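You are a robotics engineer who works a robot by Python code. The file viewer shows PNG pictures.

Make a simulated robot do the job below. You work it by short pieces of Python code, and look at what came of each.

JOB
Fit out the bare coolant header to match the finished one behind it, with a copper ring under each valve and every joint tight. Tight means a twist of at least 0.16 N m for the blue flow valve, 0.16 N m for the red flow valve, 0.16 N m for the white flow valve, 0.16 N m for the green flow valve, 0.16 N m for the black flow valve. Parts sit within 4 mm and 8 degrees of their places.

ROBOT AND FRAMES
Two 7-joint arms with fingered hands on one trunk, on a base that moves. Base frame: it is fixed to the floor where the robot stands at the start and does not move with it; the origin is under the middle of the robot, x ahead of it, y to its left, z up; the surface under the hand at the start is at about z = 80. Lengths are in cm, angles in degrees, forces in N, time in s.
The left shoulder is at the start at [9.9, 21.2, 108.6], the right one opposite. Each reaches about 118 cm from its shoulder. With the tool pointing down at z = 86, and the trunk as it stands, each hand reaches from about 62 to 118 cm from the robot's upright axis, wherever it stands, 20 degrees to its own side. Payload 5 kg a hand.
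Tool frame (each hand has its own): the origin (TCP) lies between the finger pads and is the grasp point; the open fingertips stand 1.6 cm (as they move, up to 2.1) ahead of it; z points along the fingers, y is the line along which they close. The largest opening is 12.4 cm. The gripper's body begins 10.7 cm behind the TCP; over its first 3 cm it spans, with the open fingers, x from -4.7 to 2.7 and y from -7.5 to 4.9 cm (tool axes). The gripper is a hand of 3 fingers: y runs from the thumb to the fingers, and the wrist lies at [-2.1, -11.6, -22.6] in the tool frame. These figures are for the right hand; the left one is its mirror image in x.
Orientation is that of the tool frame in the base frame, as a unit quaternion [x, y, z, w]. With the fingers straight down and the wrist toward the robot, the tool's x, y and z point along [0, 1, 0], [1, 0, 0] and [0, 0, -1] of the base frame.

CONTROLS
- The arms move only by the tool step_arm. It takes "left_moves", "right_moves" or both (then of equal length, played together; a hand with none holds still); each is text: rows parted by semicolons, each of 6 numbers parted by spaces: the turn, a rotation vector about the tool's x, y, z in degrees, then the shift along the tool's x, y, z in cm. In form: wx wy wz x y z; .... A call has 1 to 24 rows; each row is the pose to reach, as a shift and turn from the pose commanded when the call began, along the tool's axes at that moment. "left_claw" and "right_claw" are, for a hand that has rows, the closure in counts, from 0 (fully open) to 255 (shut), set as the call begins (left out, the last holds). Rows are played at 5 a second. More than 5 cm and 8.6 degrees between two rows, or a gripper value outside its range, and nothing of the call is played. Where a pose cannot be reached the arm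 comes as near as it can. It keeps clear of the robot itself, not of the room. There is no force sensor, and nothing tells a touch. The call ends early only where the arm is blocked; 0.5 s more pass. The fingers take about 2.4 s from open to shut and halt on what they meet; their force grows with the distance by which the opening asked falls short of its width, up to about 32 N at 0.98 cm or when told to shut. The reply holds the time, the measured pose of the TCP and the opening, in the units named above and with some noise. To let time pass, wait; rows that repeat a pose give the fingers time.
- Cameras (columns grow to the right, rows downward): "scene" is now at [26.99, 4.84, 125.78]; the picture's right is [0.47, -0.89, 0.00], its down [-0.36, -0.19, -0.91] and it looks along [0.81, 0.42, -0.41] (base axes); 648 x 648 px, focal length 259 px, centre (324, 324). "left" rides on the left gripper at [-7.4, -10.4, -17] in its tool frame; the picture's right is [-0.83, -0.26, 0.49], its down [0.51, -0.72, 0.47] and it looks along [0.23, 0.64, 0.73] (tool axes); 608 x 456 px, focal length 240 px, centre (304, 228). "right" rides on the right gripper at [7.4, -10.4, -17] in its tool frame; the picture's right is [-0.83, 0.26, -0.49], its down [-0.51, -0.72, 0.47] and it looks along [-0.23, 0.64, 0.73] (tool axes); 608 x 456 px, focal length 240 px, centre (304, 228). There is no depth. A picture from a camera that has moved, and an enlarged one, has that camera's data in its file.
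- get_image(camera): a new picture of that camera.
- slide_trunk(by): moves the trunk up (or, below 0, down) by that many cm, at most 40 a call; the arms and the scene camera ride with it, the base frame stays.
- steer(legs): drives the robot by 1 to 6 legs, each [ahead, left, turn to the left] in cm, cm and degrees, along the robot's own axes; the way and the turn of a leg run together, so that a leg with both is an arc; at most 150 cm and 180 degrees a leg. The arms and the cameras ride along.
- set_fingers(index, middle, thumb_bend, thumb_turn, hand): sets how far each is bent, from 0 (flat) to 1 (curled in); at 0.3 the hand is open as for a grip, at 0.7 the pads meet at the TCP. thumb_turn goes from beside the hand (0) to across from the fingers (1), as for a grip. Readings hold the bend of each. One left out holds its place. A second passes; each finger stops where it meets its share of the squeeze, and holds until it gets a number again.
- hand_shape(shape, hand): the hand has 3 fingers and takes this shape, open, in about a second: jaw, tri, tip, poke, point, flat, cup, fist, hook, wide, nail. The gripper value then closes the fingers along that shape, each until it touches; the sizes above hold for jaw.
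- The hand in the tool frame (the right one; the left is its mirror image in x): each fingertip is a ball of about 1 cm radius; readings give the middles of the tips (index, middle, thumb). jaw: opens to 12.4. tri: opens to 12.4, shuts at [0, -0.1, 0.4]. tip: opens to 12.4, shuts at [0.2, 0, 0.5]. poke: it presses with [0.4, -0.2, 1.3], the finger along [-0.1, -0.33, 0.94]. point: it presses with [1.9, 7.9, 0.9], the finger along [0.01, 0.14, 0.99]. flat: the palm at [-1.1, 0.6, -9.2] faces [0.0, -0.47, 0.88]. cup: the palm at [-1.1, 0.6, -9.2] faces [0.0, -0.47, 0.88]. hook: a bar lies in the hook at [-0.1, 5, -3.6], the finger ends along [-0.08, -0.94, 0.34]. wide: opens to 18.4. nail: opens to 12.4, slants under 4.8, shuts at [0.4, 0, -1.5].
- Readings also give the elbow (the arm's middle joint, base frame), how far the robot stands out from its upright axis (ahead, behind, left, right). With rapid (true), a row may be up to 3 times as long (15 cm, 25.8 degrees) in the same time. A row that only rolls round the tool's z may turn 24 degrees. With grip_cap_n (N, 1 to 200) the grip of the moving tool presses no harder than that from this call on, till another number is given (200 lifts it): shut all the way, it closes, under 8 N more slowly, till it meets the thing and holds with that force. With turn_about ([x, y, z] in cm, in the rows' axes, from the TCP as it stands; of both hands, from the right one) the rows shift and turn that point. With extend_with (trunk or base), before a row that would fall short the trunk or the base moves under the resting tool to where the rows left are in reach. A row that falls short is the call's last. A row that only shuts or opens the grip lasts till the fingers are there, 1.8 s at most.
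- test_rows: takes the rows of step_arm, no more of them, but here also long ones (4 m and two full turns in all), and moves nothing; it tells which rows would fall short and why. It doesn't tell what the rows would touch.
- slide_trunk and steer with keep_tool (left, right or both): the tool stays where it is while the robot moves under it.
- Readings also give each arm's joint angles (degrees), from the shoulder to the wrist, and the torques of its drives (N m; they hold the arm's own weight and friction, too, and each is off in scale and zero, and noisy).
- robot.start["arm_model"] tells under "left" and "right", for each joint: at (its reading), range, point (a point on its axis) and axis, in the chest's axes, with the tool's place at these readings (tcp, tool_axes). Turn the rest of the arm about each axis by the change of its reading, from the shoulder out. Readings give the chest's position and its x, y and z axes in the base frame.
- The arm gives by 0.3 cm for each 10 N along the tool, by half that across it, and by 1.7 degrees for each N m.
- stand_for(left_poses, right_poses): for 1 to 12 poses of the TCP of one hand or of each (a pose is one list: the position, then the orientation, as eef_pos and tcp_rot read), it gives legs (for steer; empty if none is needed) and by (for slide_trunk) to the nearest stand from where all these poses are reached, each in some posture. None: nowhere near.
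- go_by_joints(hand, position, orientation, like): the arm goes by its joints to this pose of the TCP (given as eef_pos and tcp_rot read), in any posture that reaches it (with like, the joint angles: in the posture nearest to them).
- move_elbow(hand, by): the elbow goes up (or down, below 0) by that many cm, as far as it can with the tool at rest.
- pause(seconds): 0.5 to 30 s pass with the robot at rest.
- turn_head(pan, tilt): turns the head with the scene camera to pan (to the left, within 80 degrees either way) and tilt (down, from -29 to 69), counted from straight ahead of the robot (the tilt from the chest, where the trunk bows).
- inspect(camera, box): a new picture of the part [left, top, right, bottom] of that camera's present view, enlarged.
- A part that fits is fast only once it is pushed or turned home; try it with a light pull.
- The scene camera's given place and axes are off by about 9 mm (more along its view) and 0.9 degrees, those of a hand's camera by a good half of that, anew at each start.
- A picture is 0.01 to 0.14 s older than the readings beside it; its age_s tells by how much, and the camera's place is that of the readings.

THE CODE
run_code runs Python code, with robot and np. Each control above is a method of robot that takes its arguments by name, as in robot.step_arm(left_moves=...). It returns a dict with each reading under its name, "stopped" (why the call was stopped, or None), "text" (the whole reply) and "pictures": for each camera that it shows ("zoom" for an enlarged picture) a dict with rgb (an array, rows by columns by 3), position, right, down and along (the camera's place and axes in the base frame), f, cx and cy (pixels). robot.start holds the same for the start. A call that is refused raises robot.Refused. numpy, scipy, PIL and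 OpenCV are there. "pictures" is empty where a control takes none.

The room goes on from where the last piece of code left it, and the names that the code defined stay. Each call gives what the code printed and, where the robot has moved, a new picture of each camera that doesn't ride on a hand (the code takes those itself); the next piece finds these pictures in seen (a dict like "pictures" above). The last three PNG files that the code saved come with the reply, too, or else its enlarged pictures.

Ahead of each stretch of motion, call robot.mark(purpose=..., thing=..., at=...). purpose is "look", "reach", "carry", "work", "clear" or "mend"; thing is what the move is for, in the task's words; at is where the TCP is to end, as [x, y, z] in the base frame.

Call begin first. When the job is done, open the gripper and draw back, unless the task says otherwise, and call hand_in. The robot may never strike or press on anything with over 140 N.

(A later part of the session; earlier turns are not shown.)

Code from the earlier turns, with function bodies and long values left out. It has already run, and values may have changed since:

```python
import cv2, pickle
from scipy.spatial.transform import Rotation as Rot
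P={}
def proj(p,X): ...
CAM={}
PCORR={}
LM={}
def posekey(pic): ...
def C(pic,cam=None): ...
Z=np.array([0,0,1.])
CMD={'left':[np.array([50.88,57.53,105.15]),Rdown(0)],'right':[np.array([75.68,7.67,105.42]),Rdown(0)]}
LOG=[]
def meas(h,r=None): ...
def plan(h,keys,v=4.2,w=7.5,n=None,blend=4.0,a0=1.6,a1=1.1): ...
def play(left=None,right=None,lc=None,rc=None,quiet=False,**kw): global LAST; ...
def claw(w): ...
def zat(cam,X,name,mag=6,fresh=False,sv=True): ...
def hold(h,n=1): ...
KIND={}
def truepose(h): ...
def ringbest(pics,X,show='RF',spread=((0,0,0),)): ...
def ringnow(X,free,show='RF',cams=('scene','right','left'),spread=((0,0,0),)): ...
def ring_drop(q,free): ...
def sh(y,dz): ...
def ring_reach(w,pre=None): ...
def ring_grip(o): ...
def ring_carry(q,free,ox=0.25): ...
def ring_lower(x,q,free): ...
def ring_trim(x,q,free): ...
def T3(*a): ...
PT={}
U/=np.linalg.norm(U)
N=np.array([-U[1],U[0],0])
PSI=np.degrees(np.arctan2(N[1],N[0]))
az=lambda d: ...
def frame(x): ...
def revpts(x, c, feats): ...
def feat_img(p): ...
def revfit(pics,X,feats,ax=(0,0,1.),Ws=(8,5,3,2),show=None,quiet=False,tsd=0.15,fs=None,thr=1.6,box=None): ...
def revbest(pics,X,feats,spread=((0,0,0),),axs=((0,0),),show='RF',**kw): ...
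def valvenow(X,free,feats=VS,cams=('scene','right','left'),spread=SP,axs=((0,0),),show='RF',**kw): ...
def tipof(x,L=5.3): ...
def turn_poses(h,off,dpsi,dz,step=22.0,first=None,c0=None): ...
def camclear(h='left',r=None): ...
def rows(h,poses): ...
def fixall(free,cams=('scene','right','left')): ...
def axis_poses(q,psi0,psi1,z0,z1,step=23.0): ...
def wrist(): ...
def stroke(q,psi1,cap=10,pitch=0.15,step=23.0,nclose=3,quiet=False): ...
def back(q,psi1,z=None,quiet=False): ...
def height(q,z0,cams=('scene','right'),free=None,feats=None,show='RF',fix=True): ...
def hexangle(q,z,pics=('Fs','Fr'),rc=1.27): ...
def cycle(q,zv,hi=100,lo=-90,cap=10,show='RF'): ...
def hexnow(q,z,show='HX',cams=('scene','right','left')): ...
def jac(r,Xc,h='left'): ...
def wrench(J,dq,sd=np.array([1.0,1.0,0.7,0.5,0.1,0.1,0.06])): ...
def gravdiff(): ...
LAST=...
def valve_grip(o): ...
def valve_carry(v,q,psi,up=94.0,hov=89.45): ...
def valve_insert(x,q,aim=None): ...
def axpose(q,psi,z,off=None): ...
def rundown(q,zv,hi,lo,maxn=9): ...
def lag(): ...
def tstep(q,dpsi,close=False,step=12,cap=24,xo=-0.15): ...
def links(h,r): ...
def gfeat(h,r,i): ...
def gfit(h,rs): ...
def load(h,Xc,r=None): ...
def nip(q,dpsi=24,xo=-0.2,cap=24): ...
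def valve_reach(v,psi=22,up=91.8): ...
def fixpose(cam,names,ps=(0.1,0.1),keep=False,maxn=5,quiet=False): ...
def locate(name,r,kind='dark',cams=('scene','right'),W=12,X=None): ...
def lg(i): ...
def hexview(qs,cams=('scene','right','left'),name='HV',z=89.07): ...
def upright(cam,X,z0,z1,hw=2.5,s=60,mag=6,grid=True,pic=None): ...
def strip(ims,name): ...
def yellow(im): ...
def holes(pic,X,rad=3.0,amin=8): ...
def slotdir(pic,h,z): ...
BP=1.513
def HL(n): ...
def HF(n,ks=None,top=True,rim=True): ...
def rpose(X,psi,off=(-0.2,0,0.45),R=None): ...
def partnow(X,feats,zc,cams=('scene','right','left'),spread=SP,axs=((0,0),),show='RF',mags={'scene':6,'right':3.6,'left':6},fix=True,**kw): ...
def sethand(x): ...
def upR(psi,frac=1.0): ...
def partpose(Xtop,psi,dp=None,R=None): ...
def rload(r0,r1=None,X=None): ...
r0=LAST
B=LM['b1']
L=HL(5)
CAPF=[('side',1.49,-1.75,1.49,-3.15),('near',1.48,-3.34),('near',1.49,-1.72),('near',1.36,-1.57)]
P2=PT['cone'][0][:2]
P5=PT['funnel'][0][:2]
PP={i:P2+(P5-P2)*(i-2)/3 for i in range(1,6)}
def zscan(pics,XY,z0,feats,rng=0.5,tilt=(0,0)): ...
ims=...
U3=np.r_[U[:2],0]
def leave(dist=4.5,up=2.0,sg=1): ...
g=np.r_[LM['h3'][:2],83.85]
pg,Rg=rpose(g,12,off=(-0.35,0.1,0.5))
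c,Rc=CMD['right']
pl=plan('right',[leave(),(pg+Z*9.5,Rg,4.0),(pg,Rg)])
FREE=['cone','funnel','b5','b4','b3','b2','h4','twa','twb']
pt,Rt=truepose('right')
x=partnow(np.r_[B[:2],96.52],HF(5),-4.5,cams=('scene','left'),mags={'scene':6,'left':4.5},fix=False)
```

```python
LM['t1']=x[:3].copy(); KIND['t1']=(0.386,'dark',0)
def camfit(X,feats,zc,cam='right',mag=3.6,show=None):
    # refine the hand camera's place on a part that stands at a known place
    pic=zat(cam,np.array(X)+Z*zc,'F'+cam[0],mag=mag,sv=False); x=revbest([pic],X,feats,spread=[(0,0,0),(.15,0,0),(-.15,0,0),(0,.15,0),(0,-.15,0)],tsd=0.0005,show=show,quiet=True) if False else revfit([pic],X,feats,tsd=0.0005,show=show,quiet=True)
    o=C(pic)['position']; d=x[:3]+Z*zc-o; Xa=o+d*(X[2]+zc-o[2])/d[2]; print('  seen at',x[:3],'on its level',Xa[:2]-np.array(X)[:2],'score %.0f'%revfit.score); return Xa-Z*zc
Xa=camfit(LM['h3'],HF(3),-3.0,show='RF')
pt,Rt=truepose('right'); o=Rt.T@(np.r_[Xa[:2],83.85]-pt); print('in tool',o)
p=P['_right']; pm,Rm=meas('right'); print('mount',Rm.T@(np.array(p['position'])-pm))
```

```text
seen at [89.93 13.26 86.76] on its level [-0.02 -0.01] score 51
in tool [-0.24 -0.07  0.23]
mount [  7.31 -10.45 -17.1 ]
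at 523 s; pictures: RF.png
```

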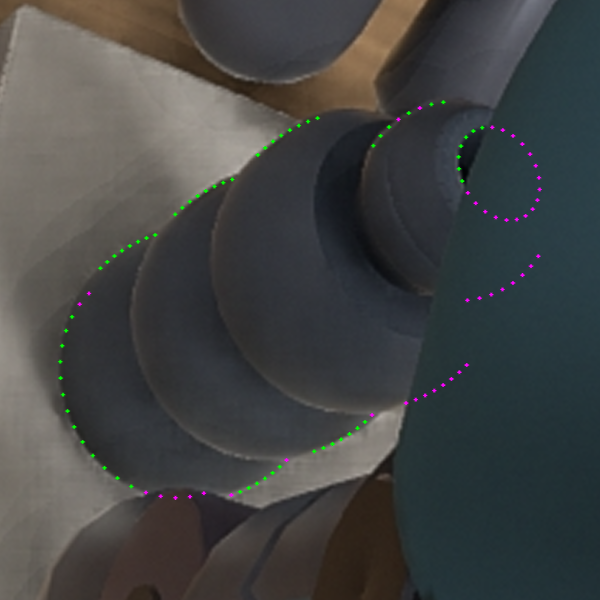

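```python
rs=[r for c,r in LOG if np.allclose(c['right'][0],[85,-9,101],atol=0.01) and r['t']>80]
pm=np.mean([r['right_eef_pos'] for r in rs],0); Rm=Rot.from_quat([r['right_tcp_rot'] for r in rs]).mean().as_matrix()
seenp={}
for k,p in P.items():
    if CAM.get(k)=='right' and np.linalg.norm(np.array(p['position'])-[73.4,-14.45,117.9])<0.4: seenp[tuple(np.round(p['position'],2))]=p
pc=np.mean([p['position'] for p in seenp.values()],0); Rc_=Rot.from_matrix([np.c_[p['right'],p['down'],p['along']] for p in seenp.values()]).mean().as_matrix()
MP=Rm.T@(pc-pm); MR=Rm.T@Rc_; print(len(rs),len(seenp),MP,'\n',MR.T.round(4))
print('sd',np.std([r['right_eef_pos'] for r in rs],0),np.std([p['position'] for p in seenp.values()],0))
truepose0=truepose
def truepose(h):
    if h!='right': return truepose0(h)
    p=P['_right']; pc=PCORR.get(posekey('_right'),np.zeros(6)); D=Rot.from_rotvec(np.radians(pc[3:])).as_matrix()
    Rc=Rot.from_matrix(np.c_[p['right'],p['down'],p['along']]).as_matrix(); Rt=D@Rc@MR.T
    return np.array(p['position'])+pc[:3]-Rt@MP,Rt
pt,Rt=truepose('right'); o=Rt.T@(np.r_[Xa[:2],83.85]-pt); print('in tool',o,'true-cmd',pt-CMD['right'][0])
```

```text
119 98 [  7.38 -10.42 -16.94] 
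 [[-0.83  0.26 -0.49]
 [-0.51 -0.72  0.47]
 [-0.23  0.64  0.73]]
sd [0.07 0.07 0.08] [0.07 0.07 0.06]
in tool [-0.22 -0.01  0.35] true-cmd [ 0.18 -0.06  0.02]
at 523 s; pictures: none, as the robot has not moved
```

```python
def gripat(o,want,w,n=5,cap=24):
    c,Rc=CMD['right']; d=Rc@(np.array(o)-np.array(want))
    if np.linalg.norm(d)<0.07: return play(right=hold('right',1),rc=claw(w),grip_cap_n=cap)
    return play(right=[(c+d,Rc)]*n,rc=claw(w),grip_cap_n=cap)
gripat(o,(-0.32,0,0.5),0.85)
x=partnow(LM['h3'],HF(3),-3.0,cams=('scene','right','left')); sethand(x)
```

```text
t 524.0 chest [3.99, -0.15, 129.7]
right pos [89.63 13.54 84.3 ] err [-0.08 -0.08 -0.03] rot err [-0.31 -0.2   0.02] yaw 12.0 w 1.64 tips [[0.91, 1.46, 0.36], [-1.55, 1.55, 0.52], [0.02, -1.79, 0.37]]
   q [93.1, 8.5, -85.3, 63.3, 42.8, -57.8, 53.4] tq [51.83, -5.09, 8.83, 5.81, -0.45, 0.9, -0.17]
  fix right [ 0.09  0.08  0.04 -0.02 -0.04 -0.04] ['cone', 'twa', 'twb'] max res 0.7
  fit [90.22 13.15 86.72] tilt [ 3.07 -1.95] n [43, 23, 85] med 0.44 score 116
  true-cmd [ 0.14 -0.09  0.  ] top in tool [-0.46  0.29 -2.38] axis [-0.05  0.05 -1.  ]
at 524 s; pictures: scene, RF.png
```

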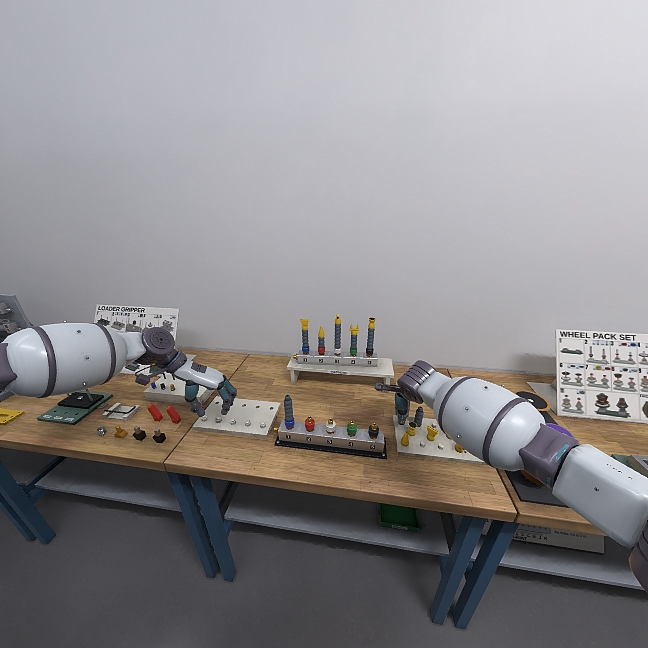

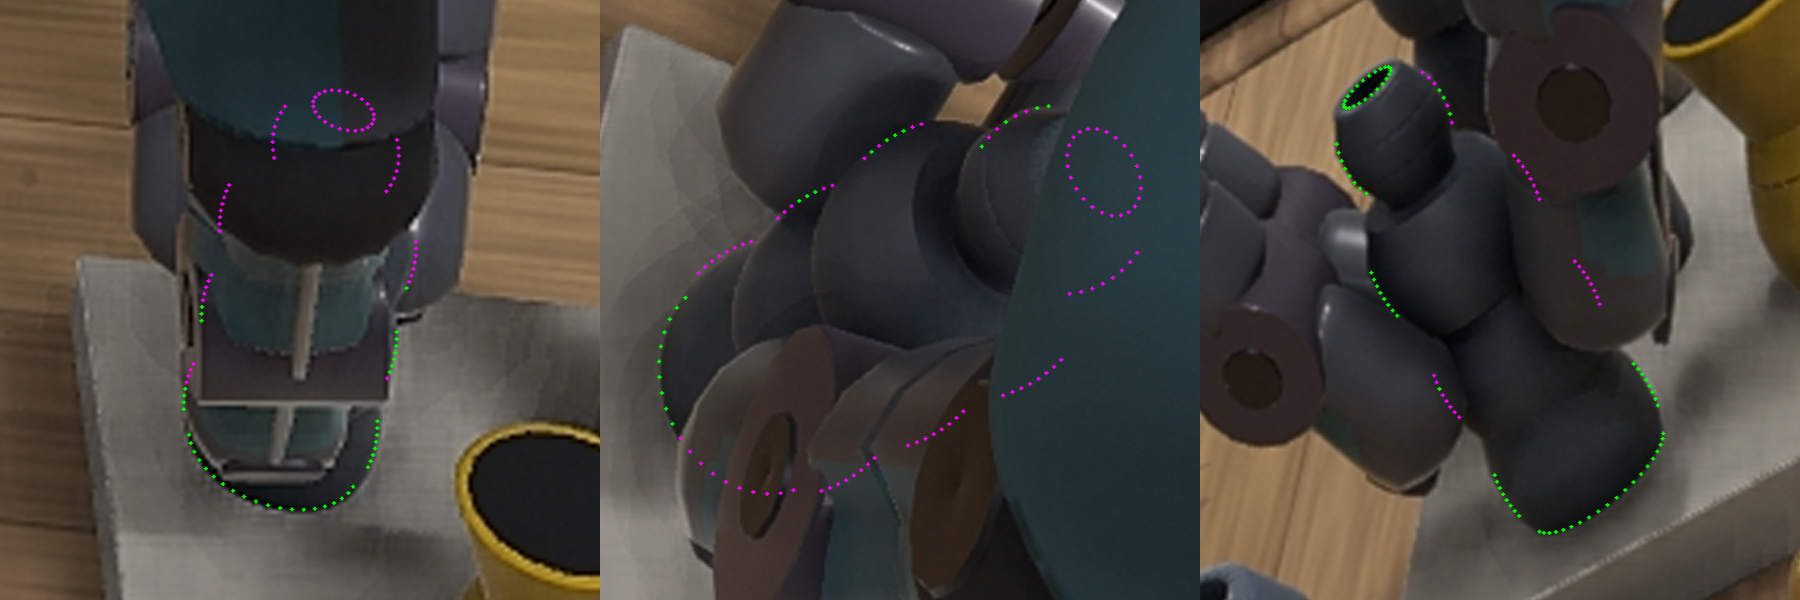

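```python
def carryhose(n,port,lift,hov=0.9,thing=None):
    global B,L,r0
    B=LM['b%d'%port]; L=HL(n); Xh=np.r_[B[:2],B[2]+hov+L]
    ph,Rh=partpose(Xh,PSI,dp=np.array([0.08,-0.04,0.1])); c,Rc=CMD['right']
    robot.mark(purpose='carry',thing='%d-bead hose'%n,at=(ph-Z*(hov+1.3)).round(1).tolist())
    pl=plan('right',[(c+Z*lift,Rc,3.0),(ph+Z*1.8+(c-ph)*[0.08,0.08,0],Rh,3.0),(ph,Rh)]); print(len(pl))
    play(right=pl); r0=LAST
    x=partnow(Xh,HF(n),-L*0.6,mags={'scene':6,'right':3.6,'left':4.5},axs=((0,0),(0.03,0),(-0.03,0),(0,0.03),(0,-0.03))); sethand(x); print('bottom',tipof(x,L),'ball',B); return x
FREE=['b5','b4','b3','t1','cone','funnel','h4','twa','twb']
x=carryhose(3,2,11.0)
```

```text
13
t 527.1 chest [3.97, -0.14, 129.76]
right pos [70.37 37.44 93.22] err [ 0.05 -0.04 -0.04] rot err [-0.12  0.07 -0.33] yaw 19.3 w 1.46 tips [[0.91, 1.46, 0.36], [-1.55, 1.55, 0.52], [0.02, -1.79, 0.37]]
   q [96.5, -7.6, -88.3, 76.9, 36.2, -76.4, 68.5] tq [45.88, -7.92, 10.81, 4.54, -0.65, 0.34, 0.0]
  fix right [ 0.11 -0.01  0.11  0.12  0.08 -0.15] ['b5', 'b4', 't1', 'cone', 'funnel'] max res 0.6
  fit [70.6  37.16 95.65] tilt [-1.8   0.54] n [69, 26, 76] med 0.32 score 126
  true-cmd [ 0.12 -0.05  0.07] top in tool [-0.41  0.16 -2.3 ] axis [-0.03  0.02 -1.  ]
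bottom [70.78 37.11 89.87] ball [70.68 37.17 89.09]
at 527 s; pictures: scene, RF.png
```

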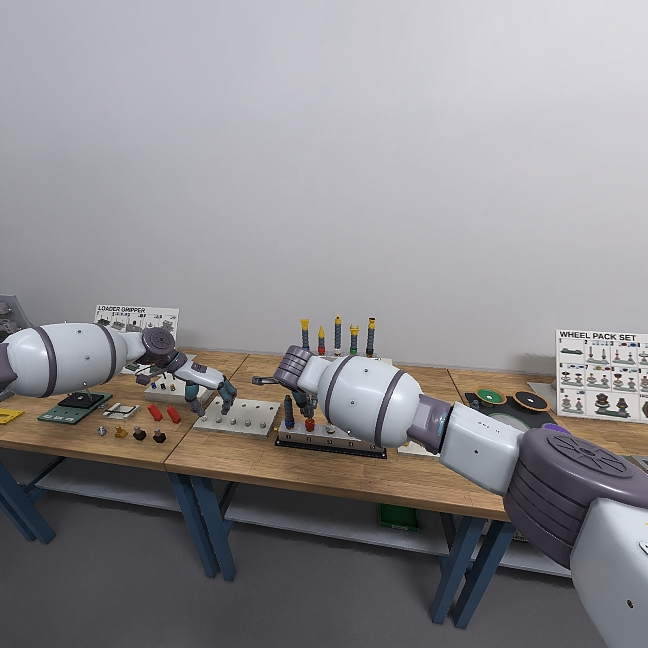

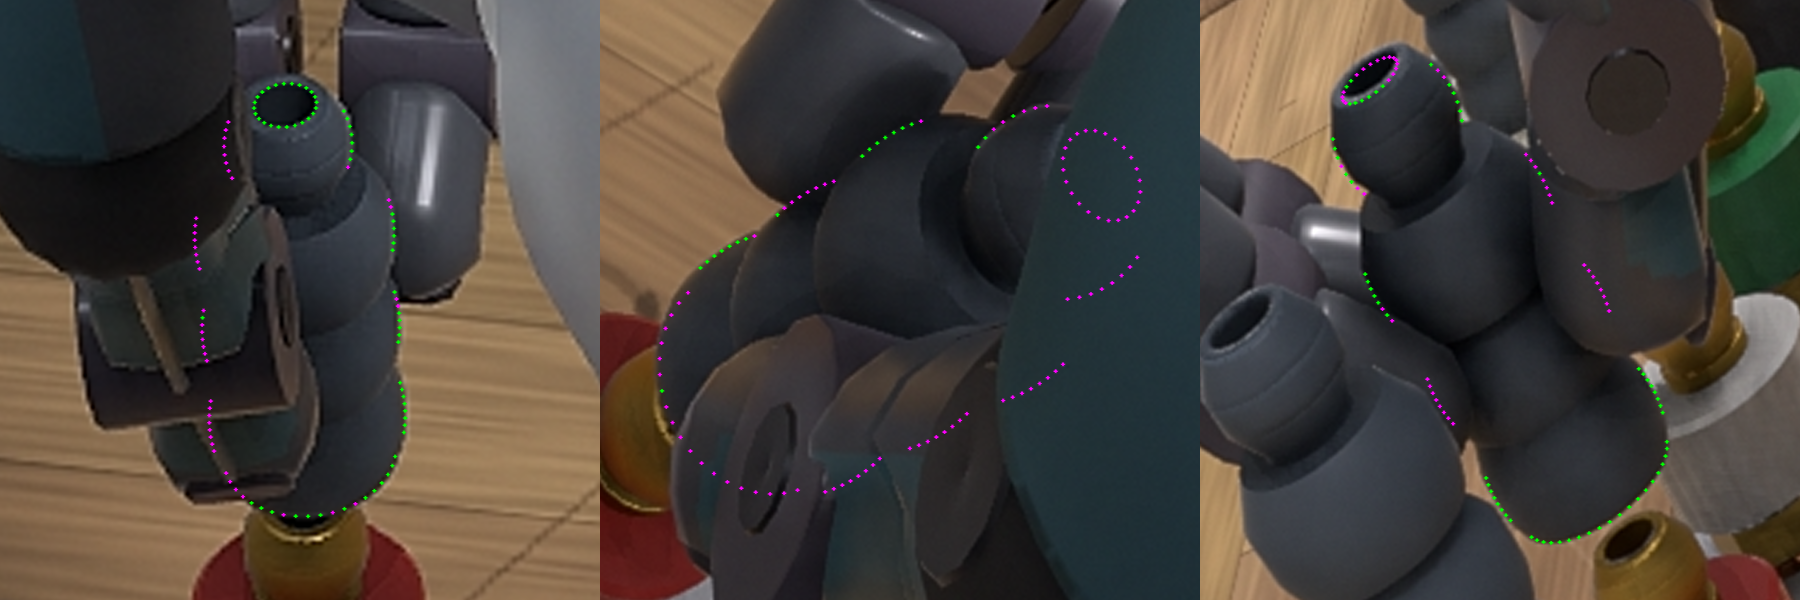

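```python
def pushhome(Xtop,psi,over,hov,thing,R=None):
    pa,Ra=partpose(np.array(Xtop)+Z*hov,psi,R=R); pb,Rb=partpose(np.array(Xtop)-Z*over,psi,R=R)
    robot.mark(purpose='work',thing=thing,at=pb.round(1).tolist())
    play(right=plan('right',[(pa,Ra,0.3),(pb,Rb)],v=0.7,a0=0.4,a1=0.25)); print('load',rload(r0))
def toph(Xtop,feats,zc,cams=('scene','left'),show=None,**kw):
    x=partnow(Xtop,feats,zc,cams=cams,mags={'scene':6,'right':3.6,'left':6},spread=[(0,0,z) for z in (0,0.2,0.4,-0.15)],show=show,**kw); return x
Xs=np.r_[B[:2],B[2]+4.5]
pushhome(Xs,PSI,0.7,1.55,'3-bead hose')
x=toph(Xs,HF(3),-3,cams=('scene','right','left'),show='RF'); sethand(x)
```

```text
t 529.0 chest [3.84, -0.09, 129.85]
right pos [70.33 37.46 91.03] err [-0.   -0.05  0.53] rot err [-0.   -0.28 -0.16] yaw 19.4 w 1.64 tips [[0.91, 1.46, 0.36], [-1.55, 1.55, 0.52], [0.14, -1.69, 0.31]]
   q [95.1, -7.7, -88.7, 75.2, 36.7, -74.4, 68.3] tq [37.9, -9.12, 8.6, 2.56, 0.08, -0.48, -0.23]
load [-0.62 -1.19 -7.35 -0.05 -0.02  0.03]
  fix right [ 0.12  0.01  0.2   0.12  0.04 -0.1 ] ['b5', 'b4', 't1', 'cone'] max res 0.5
  fit [70.7  37.14 93.6 ] tilt [ 0.61 -0.86] n [62, 31, 88] med 0.45 score 129
  true-cmd [ 0.13 -0.04  0.6 ] top in tool [-0.46  0.18 -2.48] axis [-0.04  0.03 -1.  ]
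at 529 s; pictures: scene, RF.png
```

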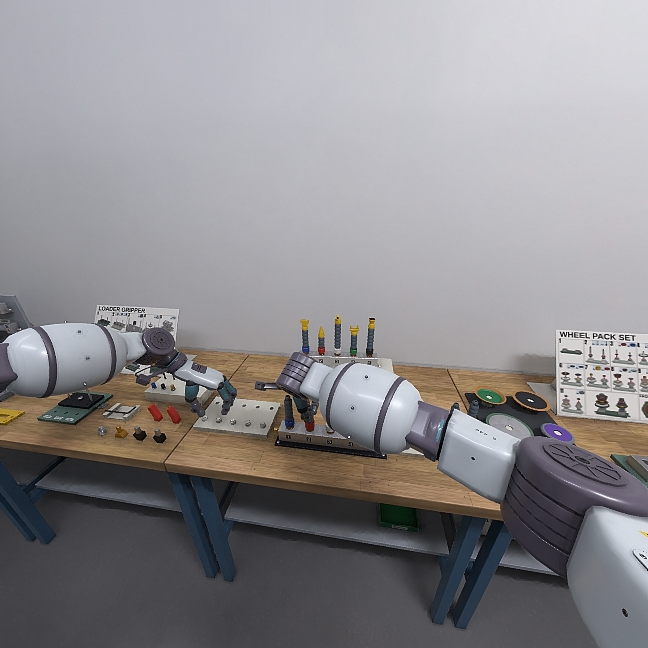

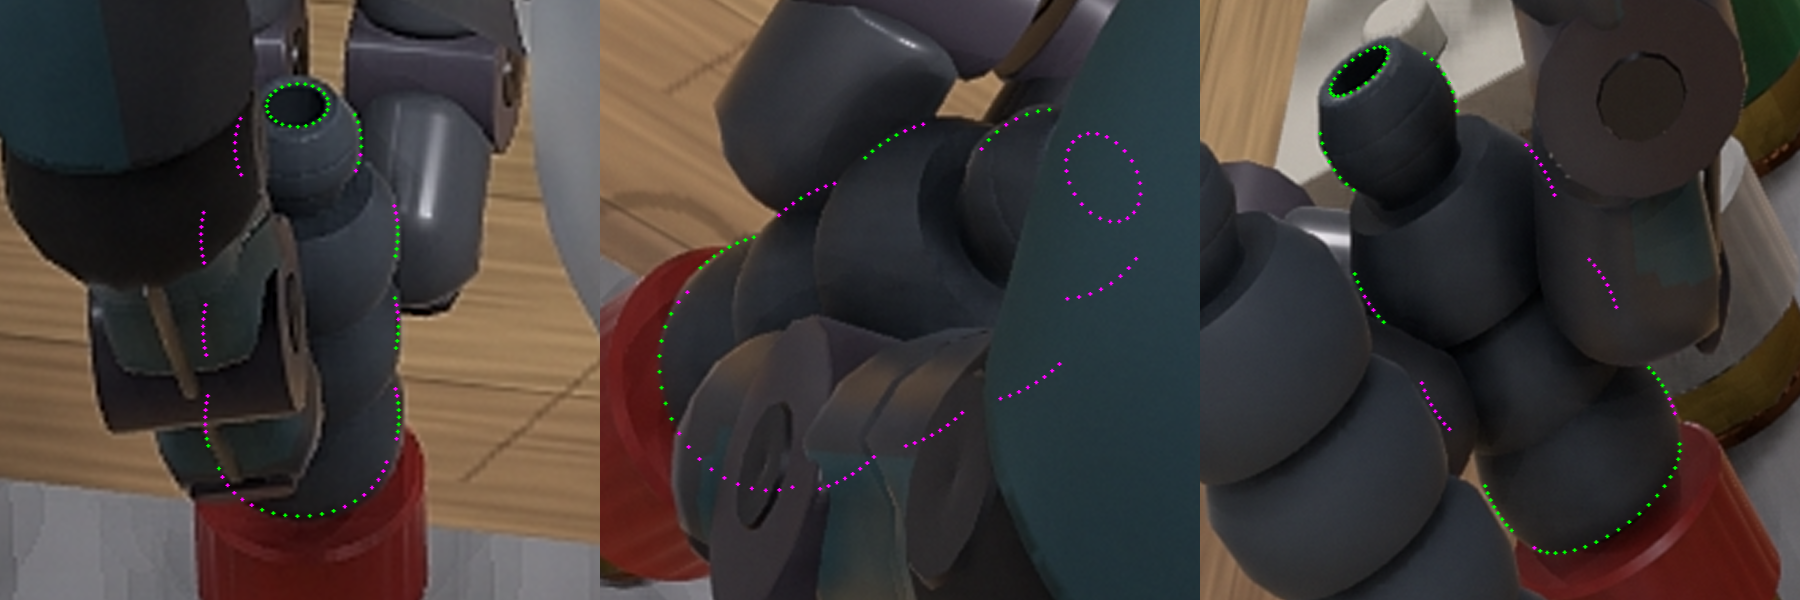

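```python
def pull(dz):
    c,Rc=CMD['right']; play(right=[(c+Z*dz*0.55,Rc),(c+Z*dz,Rc)]); print('load',rload(r0))
pull(1.2)
x=toph(Xs,HF(3),-3,cams=('scene','right','left'),show='RF'); sethand(x)
```

```text
t 529.7 chest [4.03, 0.14, 129.75]
right pos [70.42 37.46 91.18] err [ 0.09 -0.05 -0.52] rot err [-0.21  0.01 -0.17] yaw 19.4 w 1.52 tips [[0.91, 1.46, 0.36], [-1.55, 1.55, 0.52], [0.07, -1.72, 0.28]]
   q [95.2, -7.6, -88.4, 75.5, 37.0, -74.9, 68.0] tq [53.55, -9.86, 14.72, 6.55, -1.22, 1.02, 0.28]
load [-1.16  0.77  9.55  0.02  0.02 -0.14]
  fix right [ 0.09  0.    0.13  0.05  0.01 -0.03] ['b5', 'b4', 't1', 'cone'] max res 0.5
  fit [70.73 37.12 93.58] tilt [ 0.75 -0.95] n [66, 30, 86] med 0.53 score 129
  true-cmd [ 0.16 -0.05 -0.47] top in tool [-0.47  0.15 -2.34] axis [-0.05  0.02 -1.  ]
at 530 s; pictures: scene, RF.png
```

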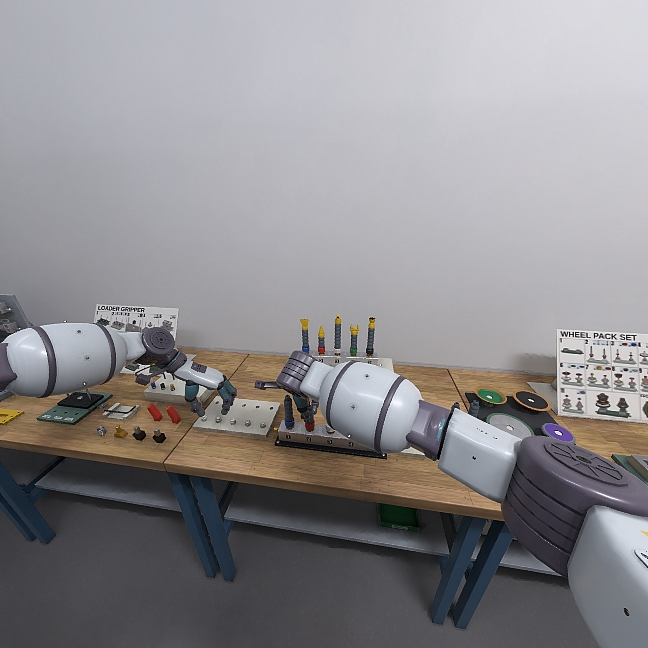

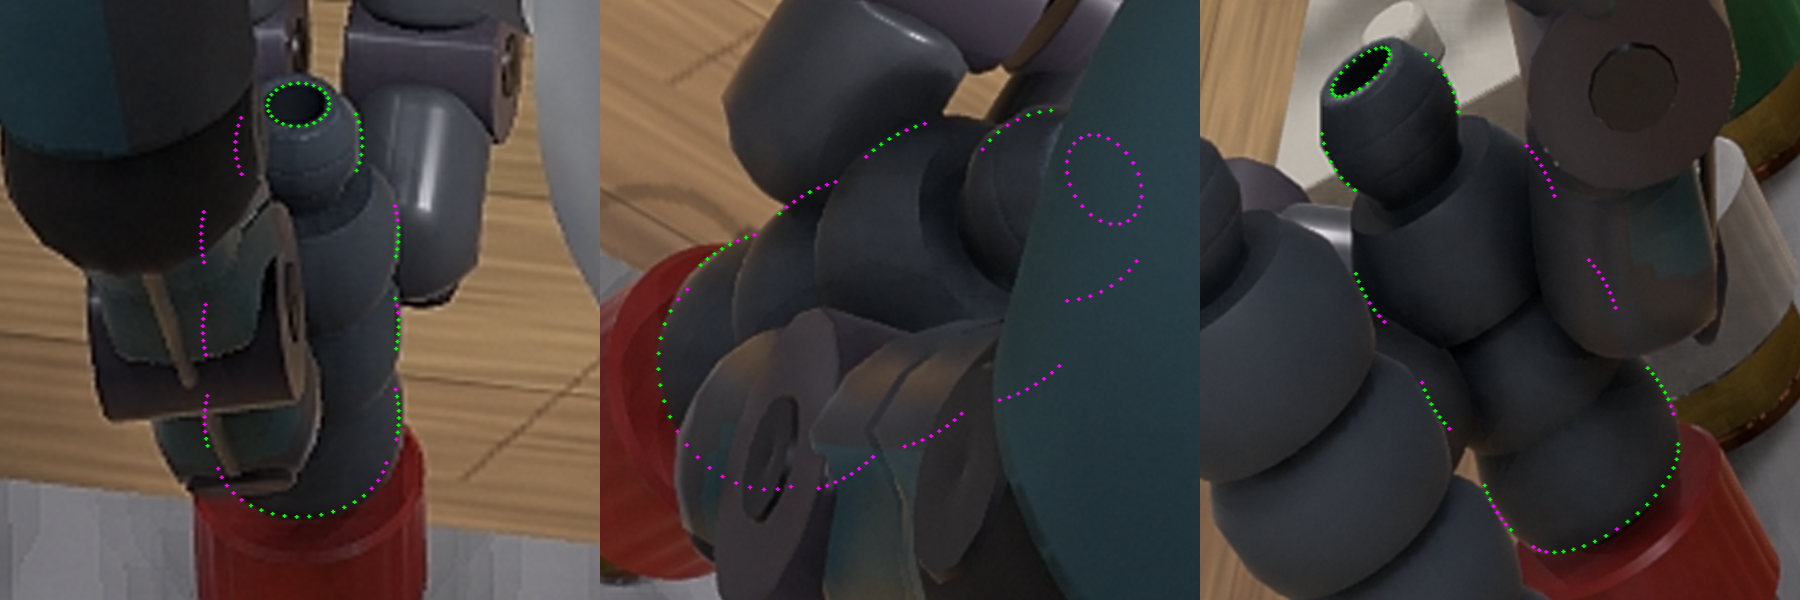

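```python
def release(thing,dz=-0.45,w=4.1):
    c,Rc=CMD['right']; robot.mark(purpose='clear',thing=thing,at=leave()[0].round(1).tolist())
    play(right=[(c+Z*dz,Rc)]*3,rc=claw(w),quiet=True); print('released',LAST['t'],LAST['right_grip_width'])
def reachhose(n,zg,psi,high=9.0,want=(-0.34,0.13,0.5)):
    global g
    nm='h%d'%n; g=np.r_[LM[nm][:2],zg]; pg,Rg=rpose(g,psi,off=want)
    robot.mark(purpose='reach',thing='%d-bead hose'%n,at=pg.round(1).tolist())
    pl=plan('right',[leave(),(pg+Z*high,Rg,3.5),(pg,Rg)]); print(len(pl)); play(right=pl)
    fixall(FREE); Xa=camfit(LM[nm],HF(n),zg-LM[nm][2],show='RF')
    pt,Rt=truepose('right'); o=Rt.T@(np.r_[Xa[:2],zg]-pt); print('in tool',o,'true-cmd',pt-CMD['right'][0]); return o
RB=np.array([0.12,-0.02,0.08])
release('3-bead hose')
FREE=['cone','funnel','h4','twa','twb','b5','b4','b3','t1']
o=reachhose(7,88.39,PSI,high=9.5)
x=partnow(np.r_[LM['b2'][:2],93.58],HF(3),-3,cams=('scene','left'),mags={'scene':6,'left':6},fix=False,show=None); LM['t2']=x[:3].copy(); KIND['t2']=KIND['t1']
```

```text
released 530.7 2.89
18
t 534.8 chest [4.15, -0.02, 129.66]
right pos [96.64 -6.05 88.82] err [0.13 0.01 0.01] rot err [ 0.09 -0.07  0.15] yaw 19.7 w 4.17 tips [[0.75, 3.07, 0.43], [-1.48, 2.99, 0.48], [0.03, -3.05, 0.31]]
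   q [95.7, 22.5, -80.6, 60.9, 61.1, -50.1, 23.8] tq [54.55, 0.82, 10.27, 5.13, -0.12, 1.05, 0.05]
  fix scene [-0.01  0.01  0.    0.01  0.01  0.01] ['cone', 'funnel', 'h4', 'twa', 'twb'] max res 0.1
  fix right [ 0.03  0.    0.05  0.02 -0.02 -0.09] ['funnel', 'h4', 'twa', 'twb'] max res 0.3
  fix left [ 0.08  0.08 -0.14  0.08  0.03  0.07] ['funnel', 'b5', 'b4', 'b3', 't1'] max res 0.9
  seen at [96.73 -6.31 93.09] on its level [ 0.08 -0.02] score 73
in tool [-0.37  0.17  0.58] true-cmd [ 0.15 -0.03  0.17]
  fit [70.69 37.2  93.56] tilt [0.19 0.11] n [101, 87] med 0.23 score 154
at 535 s; pictures: scene, RF.png
```

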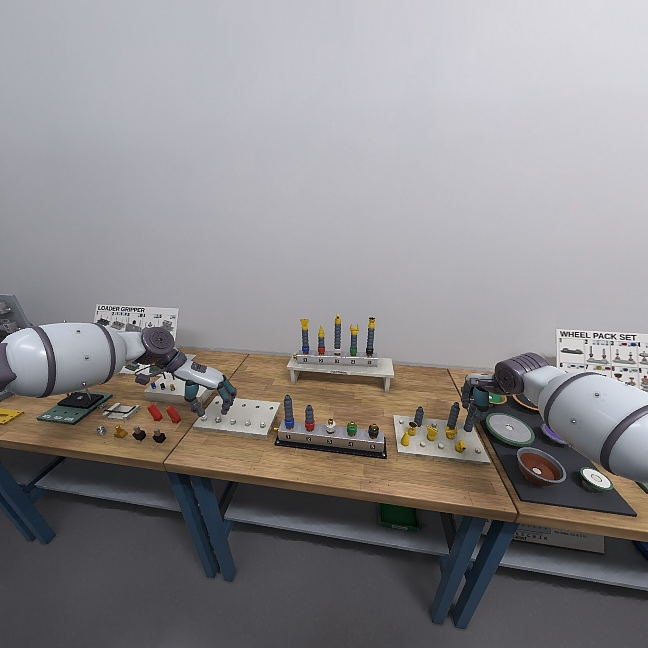

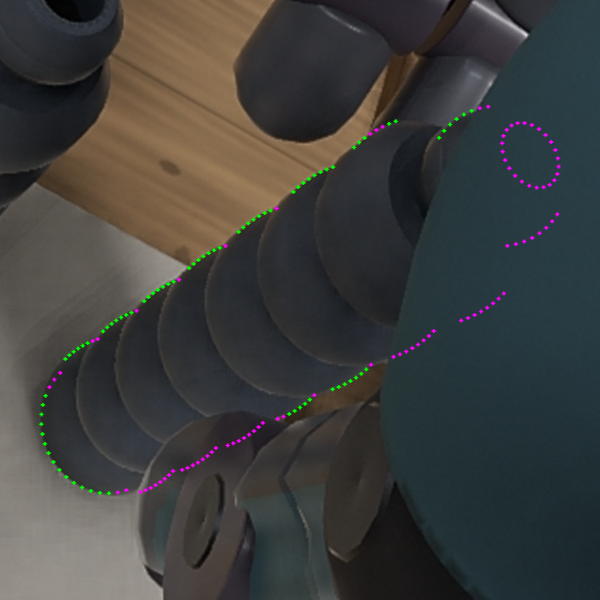

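```python
play(right=hold('right',1),rc=claw(0.85),grip_cap_n=24)
x=partnow(LM['h7'],HF(7),-6.0,cams=('scene','right','left'),axs=((0,0),(0.03,0),(-0.03,0),(0,0.03),(0,-0.03))); sethand(x); print(tipof(x,HL(7)))
```

```text
t 536.2 chest [4.14, -0.03, 129.66]
right pos [96.62 -6.08 88.81] err [ 0.11 -0.02 -0.  ] rot err [ 0.09 -0.07  0.15] yaw 19.7 w 1.46 tips [[0.92, 1.44, 0.43], [-1.59, 1.73, 0.44], [-0.02, -1.82, 0.32]]
   q [95.7, 22.5, -80.6, 60.9, 61.1, -50.1, 23.8] tq [54.35, -1.84, 11.13, 3.56, -0.06, 0.71, 0.01]
  fix right [ 0.03  0.    0.05  0.02 -0.02 -0.09] ['funnel', 'h4', 'twa', 'twb'] max res 0.3
  fit [97.02 -6.38 92.81] tilt [ 0.97 -0.38] n [99, 68, 88] med 0.32 score 207
  true-cmd [ 0.12 -0.05  0.15] top in tool [-0.36  0.27 -3.84] axis [-0.01  0.02 -1.  ]
[96.82 -6.3  80.98]
at 536 s; pictures: scene, RF.png
```

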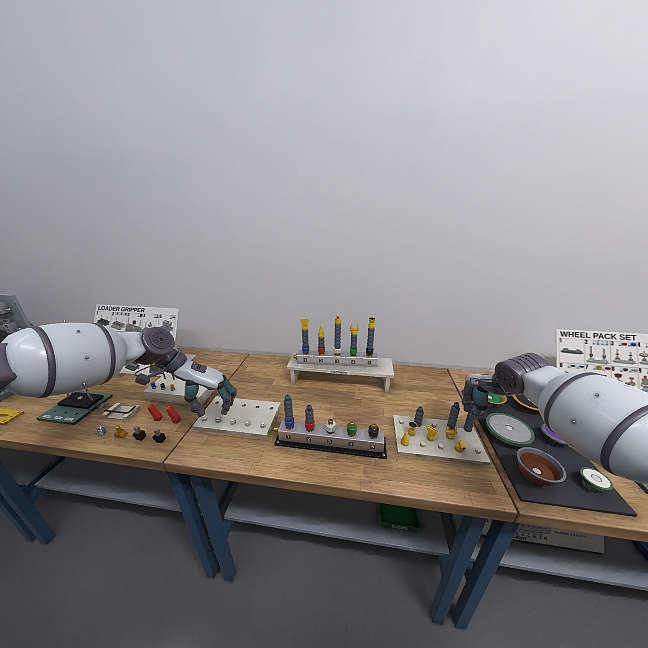

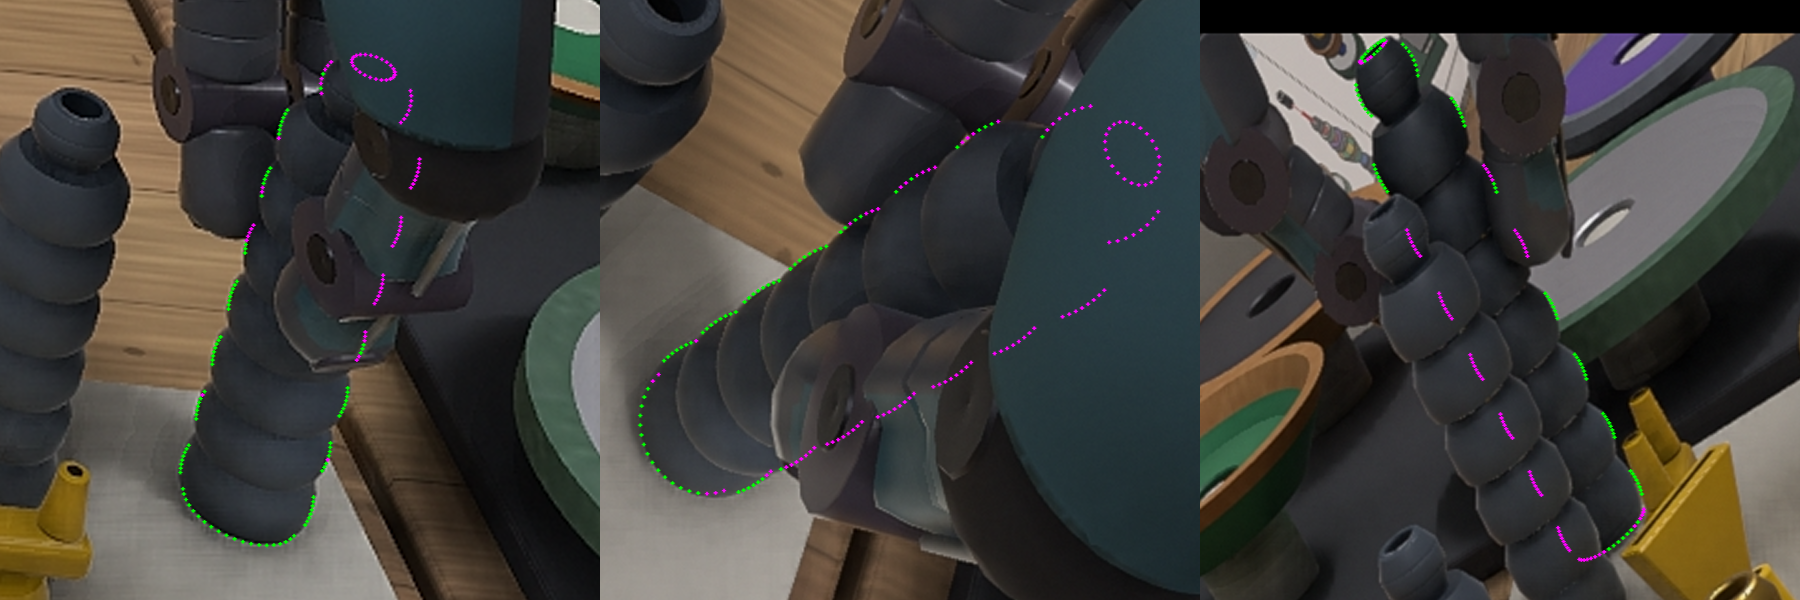

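```python
FREE=['b5','b4','t1','t2','cone','funnel','h4','twa','twb']
x=carryhose(7,3,13.0)
```

```text
17
t 540.0 chest [3.88, -0.04, 129.7]
right pos [72.39 31.38 97.8 ] err [-0.04 -0.03 -0.06] rot err [ 0.23  0.01 -0.07] yaw 19.5 w 1.25 tips [[0.88, 1.44, 0.54], [-1.54, 1.75, 0.5], [0.03, -1.79, 0.45]]
   q [100.5, 0.2, -86.2, 83.5, 43.1, -76.2, 66.8] tq [45.98, -6.69, 11.68, 1.31, -0.77, 0.33, -0.08]
  fix right [ 0.16  0.02  0.02  0.1   0.05 -0.1 ] ['b5', 'b4', 't1', 't2', 'cone'] max res 1.5
  fit [ 72.73  31.1  101.77] tilt [-0.09 -0.21] n [105, 75, 110] med 0.33 score 220
  true-cmd [ 0.05 -0.04  0.1 ] top in tool [-0.35  0.19 -3.81] axis [-0.01  0.01 -1.  ]
bottom [72.75 31.15 89.94] ball [72.83 31.14 89.08]
at 540 s; pictures: scene, RF.png
```

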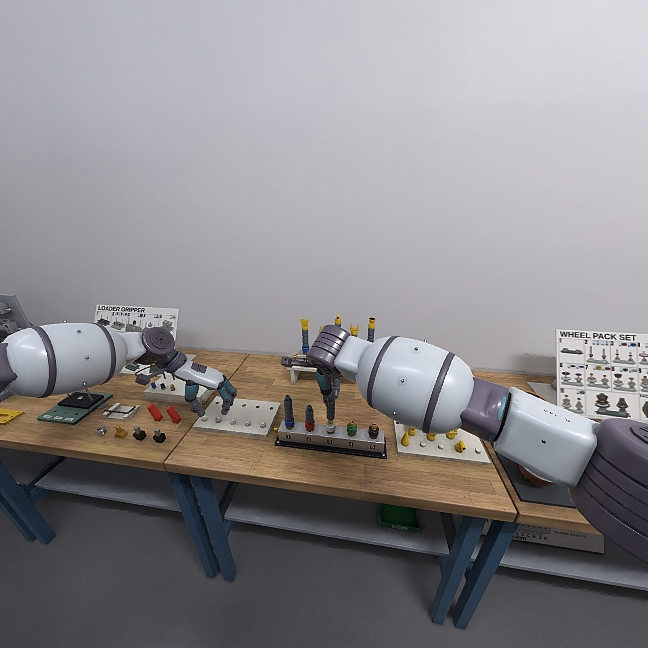

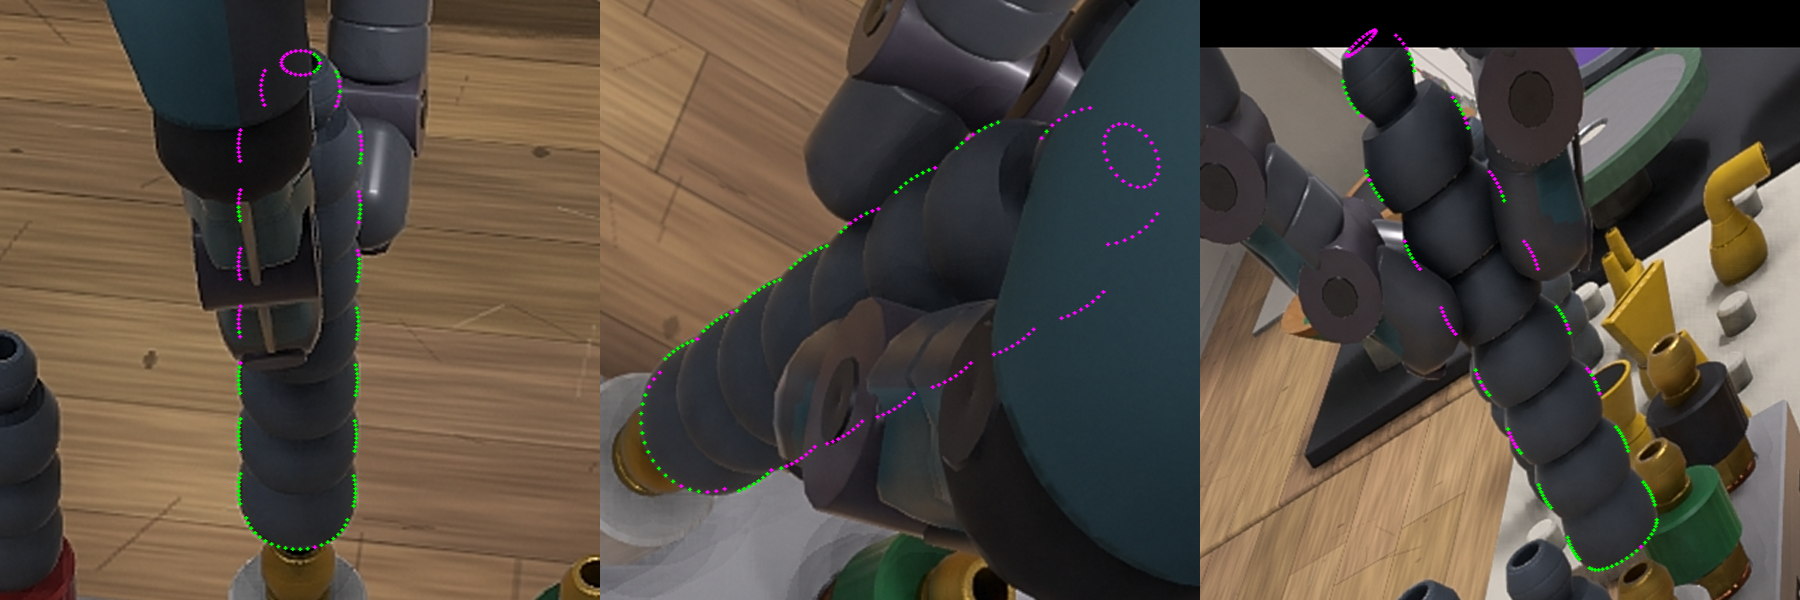

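```python
def seathose(n):
    Xs=np.r_[B[:2],B[2]+4.48+(n-3)*BP]
    pushhome(Xs,PSI,0.7,1.55,'%d-bead hose'%n)
    x=toph(Xs,HF(n),-HL(n)/2,cams=('scene','right','left'),show=None); print('top %.2f want %.2f'%(x[2],Xs[2]))
    if abs(x[2]-Xs[2])>0.15: return False
    pull(1.1)
    x=toph(Xs,HF(n),-HL(n)/2,cams=('scene','right','left'),show='RF'); print('top %.2f want %.2f'%(x[2],Xs[2]))
    return abs(x[2]-Xs[2])<0.13
print(seathose(7))
```

```text
t 541.8 chest [3.9, -0.15, 129.71]
right pos [72.59 31.47 95.59] err [0.07 0.04 0.59] rot err [ 0.39 -0.4  -0.16] yaw 19.4 w 1.42 tips [[0.84, 1.52, 0.52], [-1.62, 1.6, 0.37], [-0.04, -1.73, 0.28]]
   q [98.7, 0.1, -86.9, 82.6, 41.2, -74.7, 66.9] tq [40.03, -4.2, 9.71, 2.89, 0.13, -0.4, -0.4]
load [-3.21 -2.81 -3.71  0.03 -0.02  0.2 ]
  fix right [ 0.1   0.05  0.06  0.09  0.08 -0.09] ['b5', 't1', 't2', 'cone', 'funnel'] max res 1.5
  fit [72.82 31.18 99.54] tilt [-0.02  0.13] n [105, 74, 95] med 0.37 score 210
top 99.54 want 99.61
t 542.7 chest [4.12, 0.03, 129.7]
right pos [72.59 31.44 95.71] err [ 0.07  0.01 -0.39] rot err [0.14 0.05 0.09] yaw 19.6 w 1.34 tips [[0.94, 1.33, 0.3], [-1.58, 1.63, 0.55], [-0.04, -1.73, 0.28]]
   q [99.3, 0.1, -87.3, 82.6, 42.1, -74.7, 67.1] tq [56.13, -6.31, 15.9, 4.59, -1.59, 0.96, 0.08]
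load [-1.87 -0.93 12.4   0.03 -0.02 -0.01]
  fix right [ 0.07  0.17  0.11  0.1   0.07 -0.03] ['b5', 't1', 't2', 'cone', 'funnel'] max res 1.5
  fit [72.87 31.17 99.6 ] tilt [0.3  0.09] n [106, 71, 92] med 0.38 score 201
top 99.60 want 99.61
True
at 543 s; pictures: scene, RF.png
```

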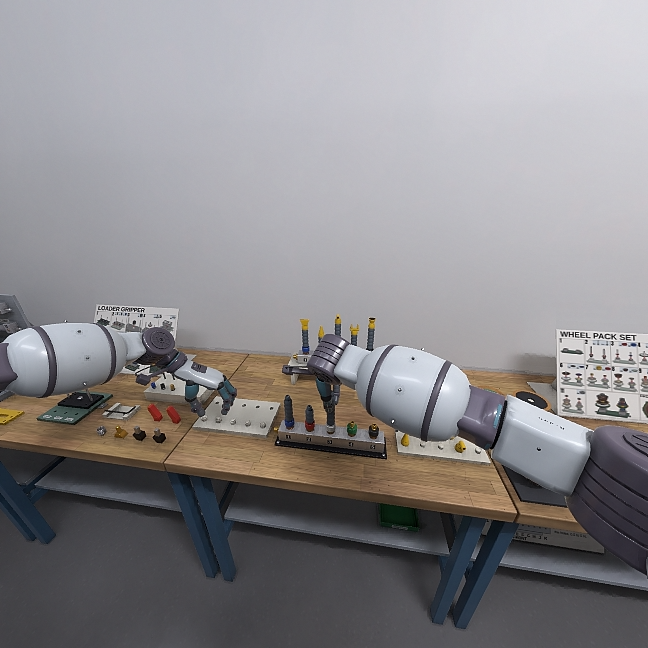

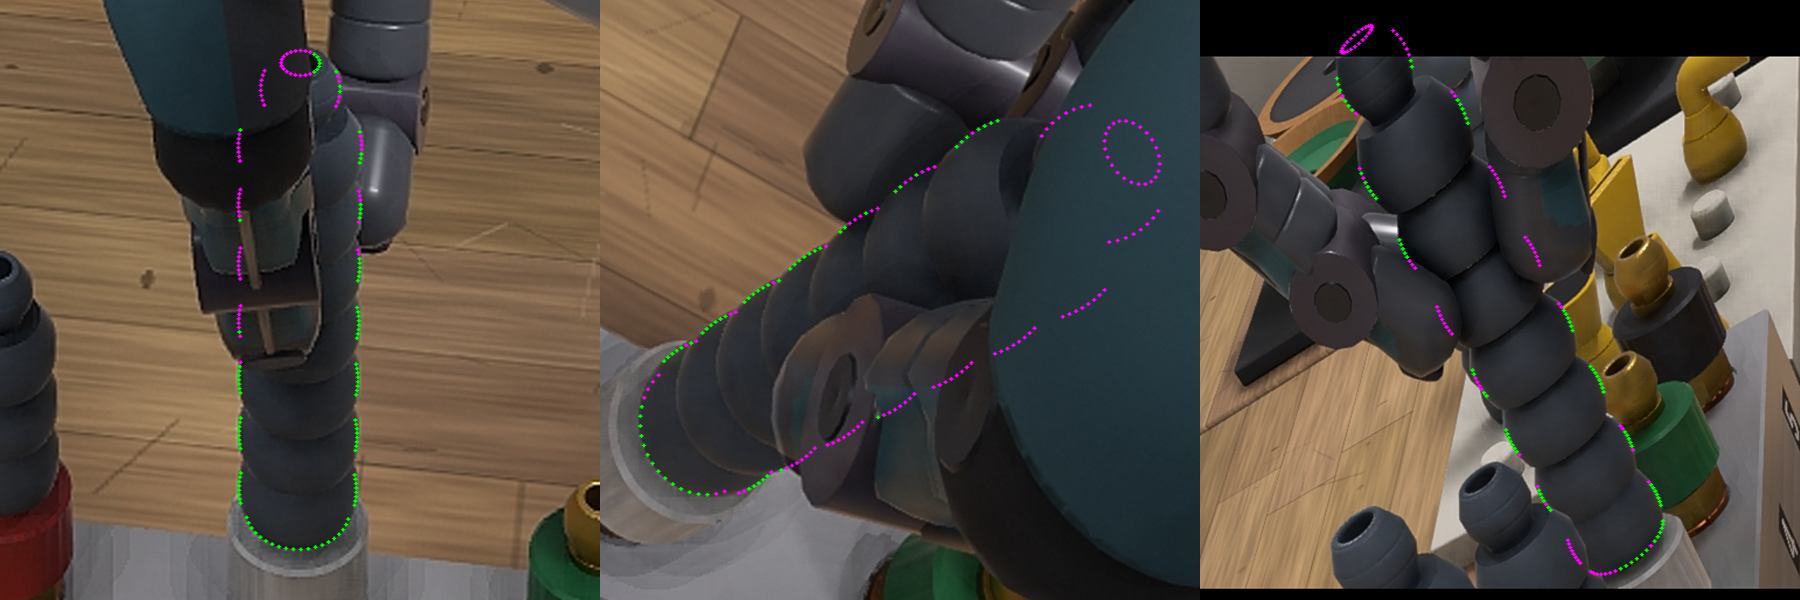

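```python
release('7-bead hose')
FREE=['cone','funnel','twa','twb','b5','b4','t1','t2']
o=reachhose(4,85.36,PSI+3,high=9.0)
x=partnow(np.r_[LM['b3'][:2],99.6],HF(7),-5,cams=('scene','left'),mags={'scene':6,'left':4.5},fix=False,show=None); LM['t3']=x[:3].copy(); KIND['t3']=KIND['t1']
if np.linalg.norm(o-[-0.34,0.13,0.5])<0.4:
    gripat(o,(-0.34,0.13,0.5),0.85) if np.linalg.norm((o-[-0.34,0.13,0.5])*[1,1,0.5])>0.1 else play(right=hold('right',1),rc=claw(0.85),grip_cap_n=24)
    x=partnow(LM['h4'],HF(4),-3.6,cams=('scene','right','left'),axs=((0,0),(0.03,0),(-0.03,0),(0,0.03),(0,-0.03))); sethand(x); print(tipof(x,HL(4)))
```

```text
released 543.8 3.3
13
t 546.9 chest [3.96, -0.06, 129.8]
right pos [91.38  8.67 85.73] err [ 0.05  0.03 -0.05] rot err [-0.1   0.06 -0.11] yaw 22.4 w 3.95 tips [[0.85, 2.94, 0.47], [-1.61, 2.94, 0.56], [0.06, -3.14, 0.38]]
   q [94.2, 13.9, -84.4, 64.0, 52.5, -51.7, 36.3] tq [53.14, -3.09, 10.76, 4.2, -0.2, 0.78, -0.07]
  fix scene [ 0.02  0.01  0.    0.04  0.02 -0.02] ['cone', 'funnel', 'twa', 'twb', 'b5'] max res 0.5
  fix right [ 0.07 -0.05 -0.01 -0.   -0.   -0.12] ['cone', 'funnel', 'twa', 'twb'] max res 0.6
  fix left [-0.    0.01 -0.02  0.02 -0.01  0.12] ['cone', 'b5', 'b4', 't1', 't2'] max res 1.9
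  seen at [91.67  8.36 88.27] on its level [-0.   -0.01] score 55
in tool [-0.28  0.14  0.5 ] true-cmd [ 0.13 -0.08  0.07]
  fit [72.81 31.14 99.62] tilt [-0.07 -0.1 ] n [161, 140] med 0.27 score 252
t 548.4 chest [3.94, -0.07, 129.8]
right pos [91.37  8.63 85.75] err [ 0.04 -0.01 -0.03] rot err [-0.16 -0.03 -0.11] yaw 22.4 w 1.47 tips [[0.89, 1.61, 0.53], [-1.57, 1.84, 0.53], [0.0, -1.53, 0.32]]
   q [94.3, 13.9, -84.4, 64.1, 52.4, -51.7, 36.3] tq [54.43, -3.85, 11.06, 2.43, -0.27, 0.91, -0.15]
  fix right [ 0.06 -0.04  0.01 -0.   -0.01 -0.12] ['cone', 'funnel', 'twa', 'twb'] max res 0.6
  fit [91.92  8.38 88.32] tilt [2.25 0.58] n [52, 48, 24] med 0.29 score 102
  true-cmd [ 0.12 -0.11  0.11] top in tool [-0.33  0.38 -2.43] axis [-0.01  0.04 -1.  ]
[91.64  8.3  81.03]
at 548 s; pictures: scene, RF.png
```

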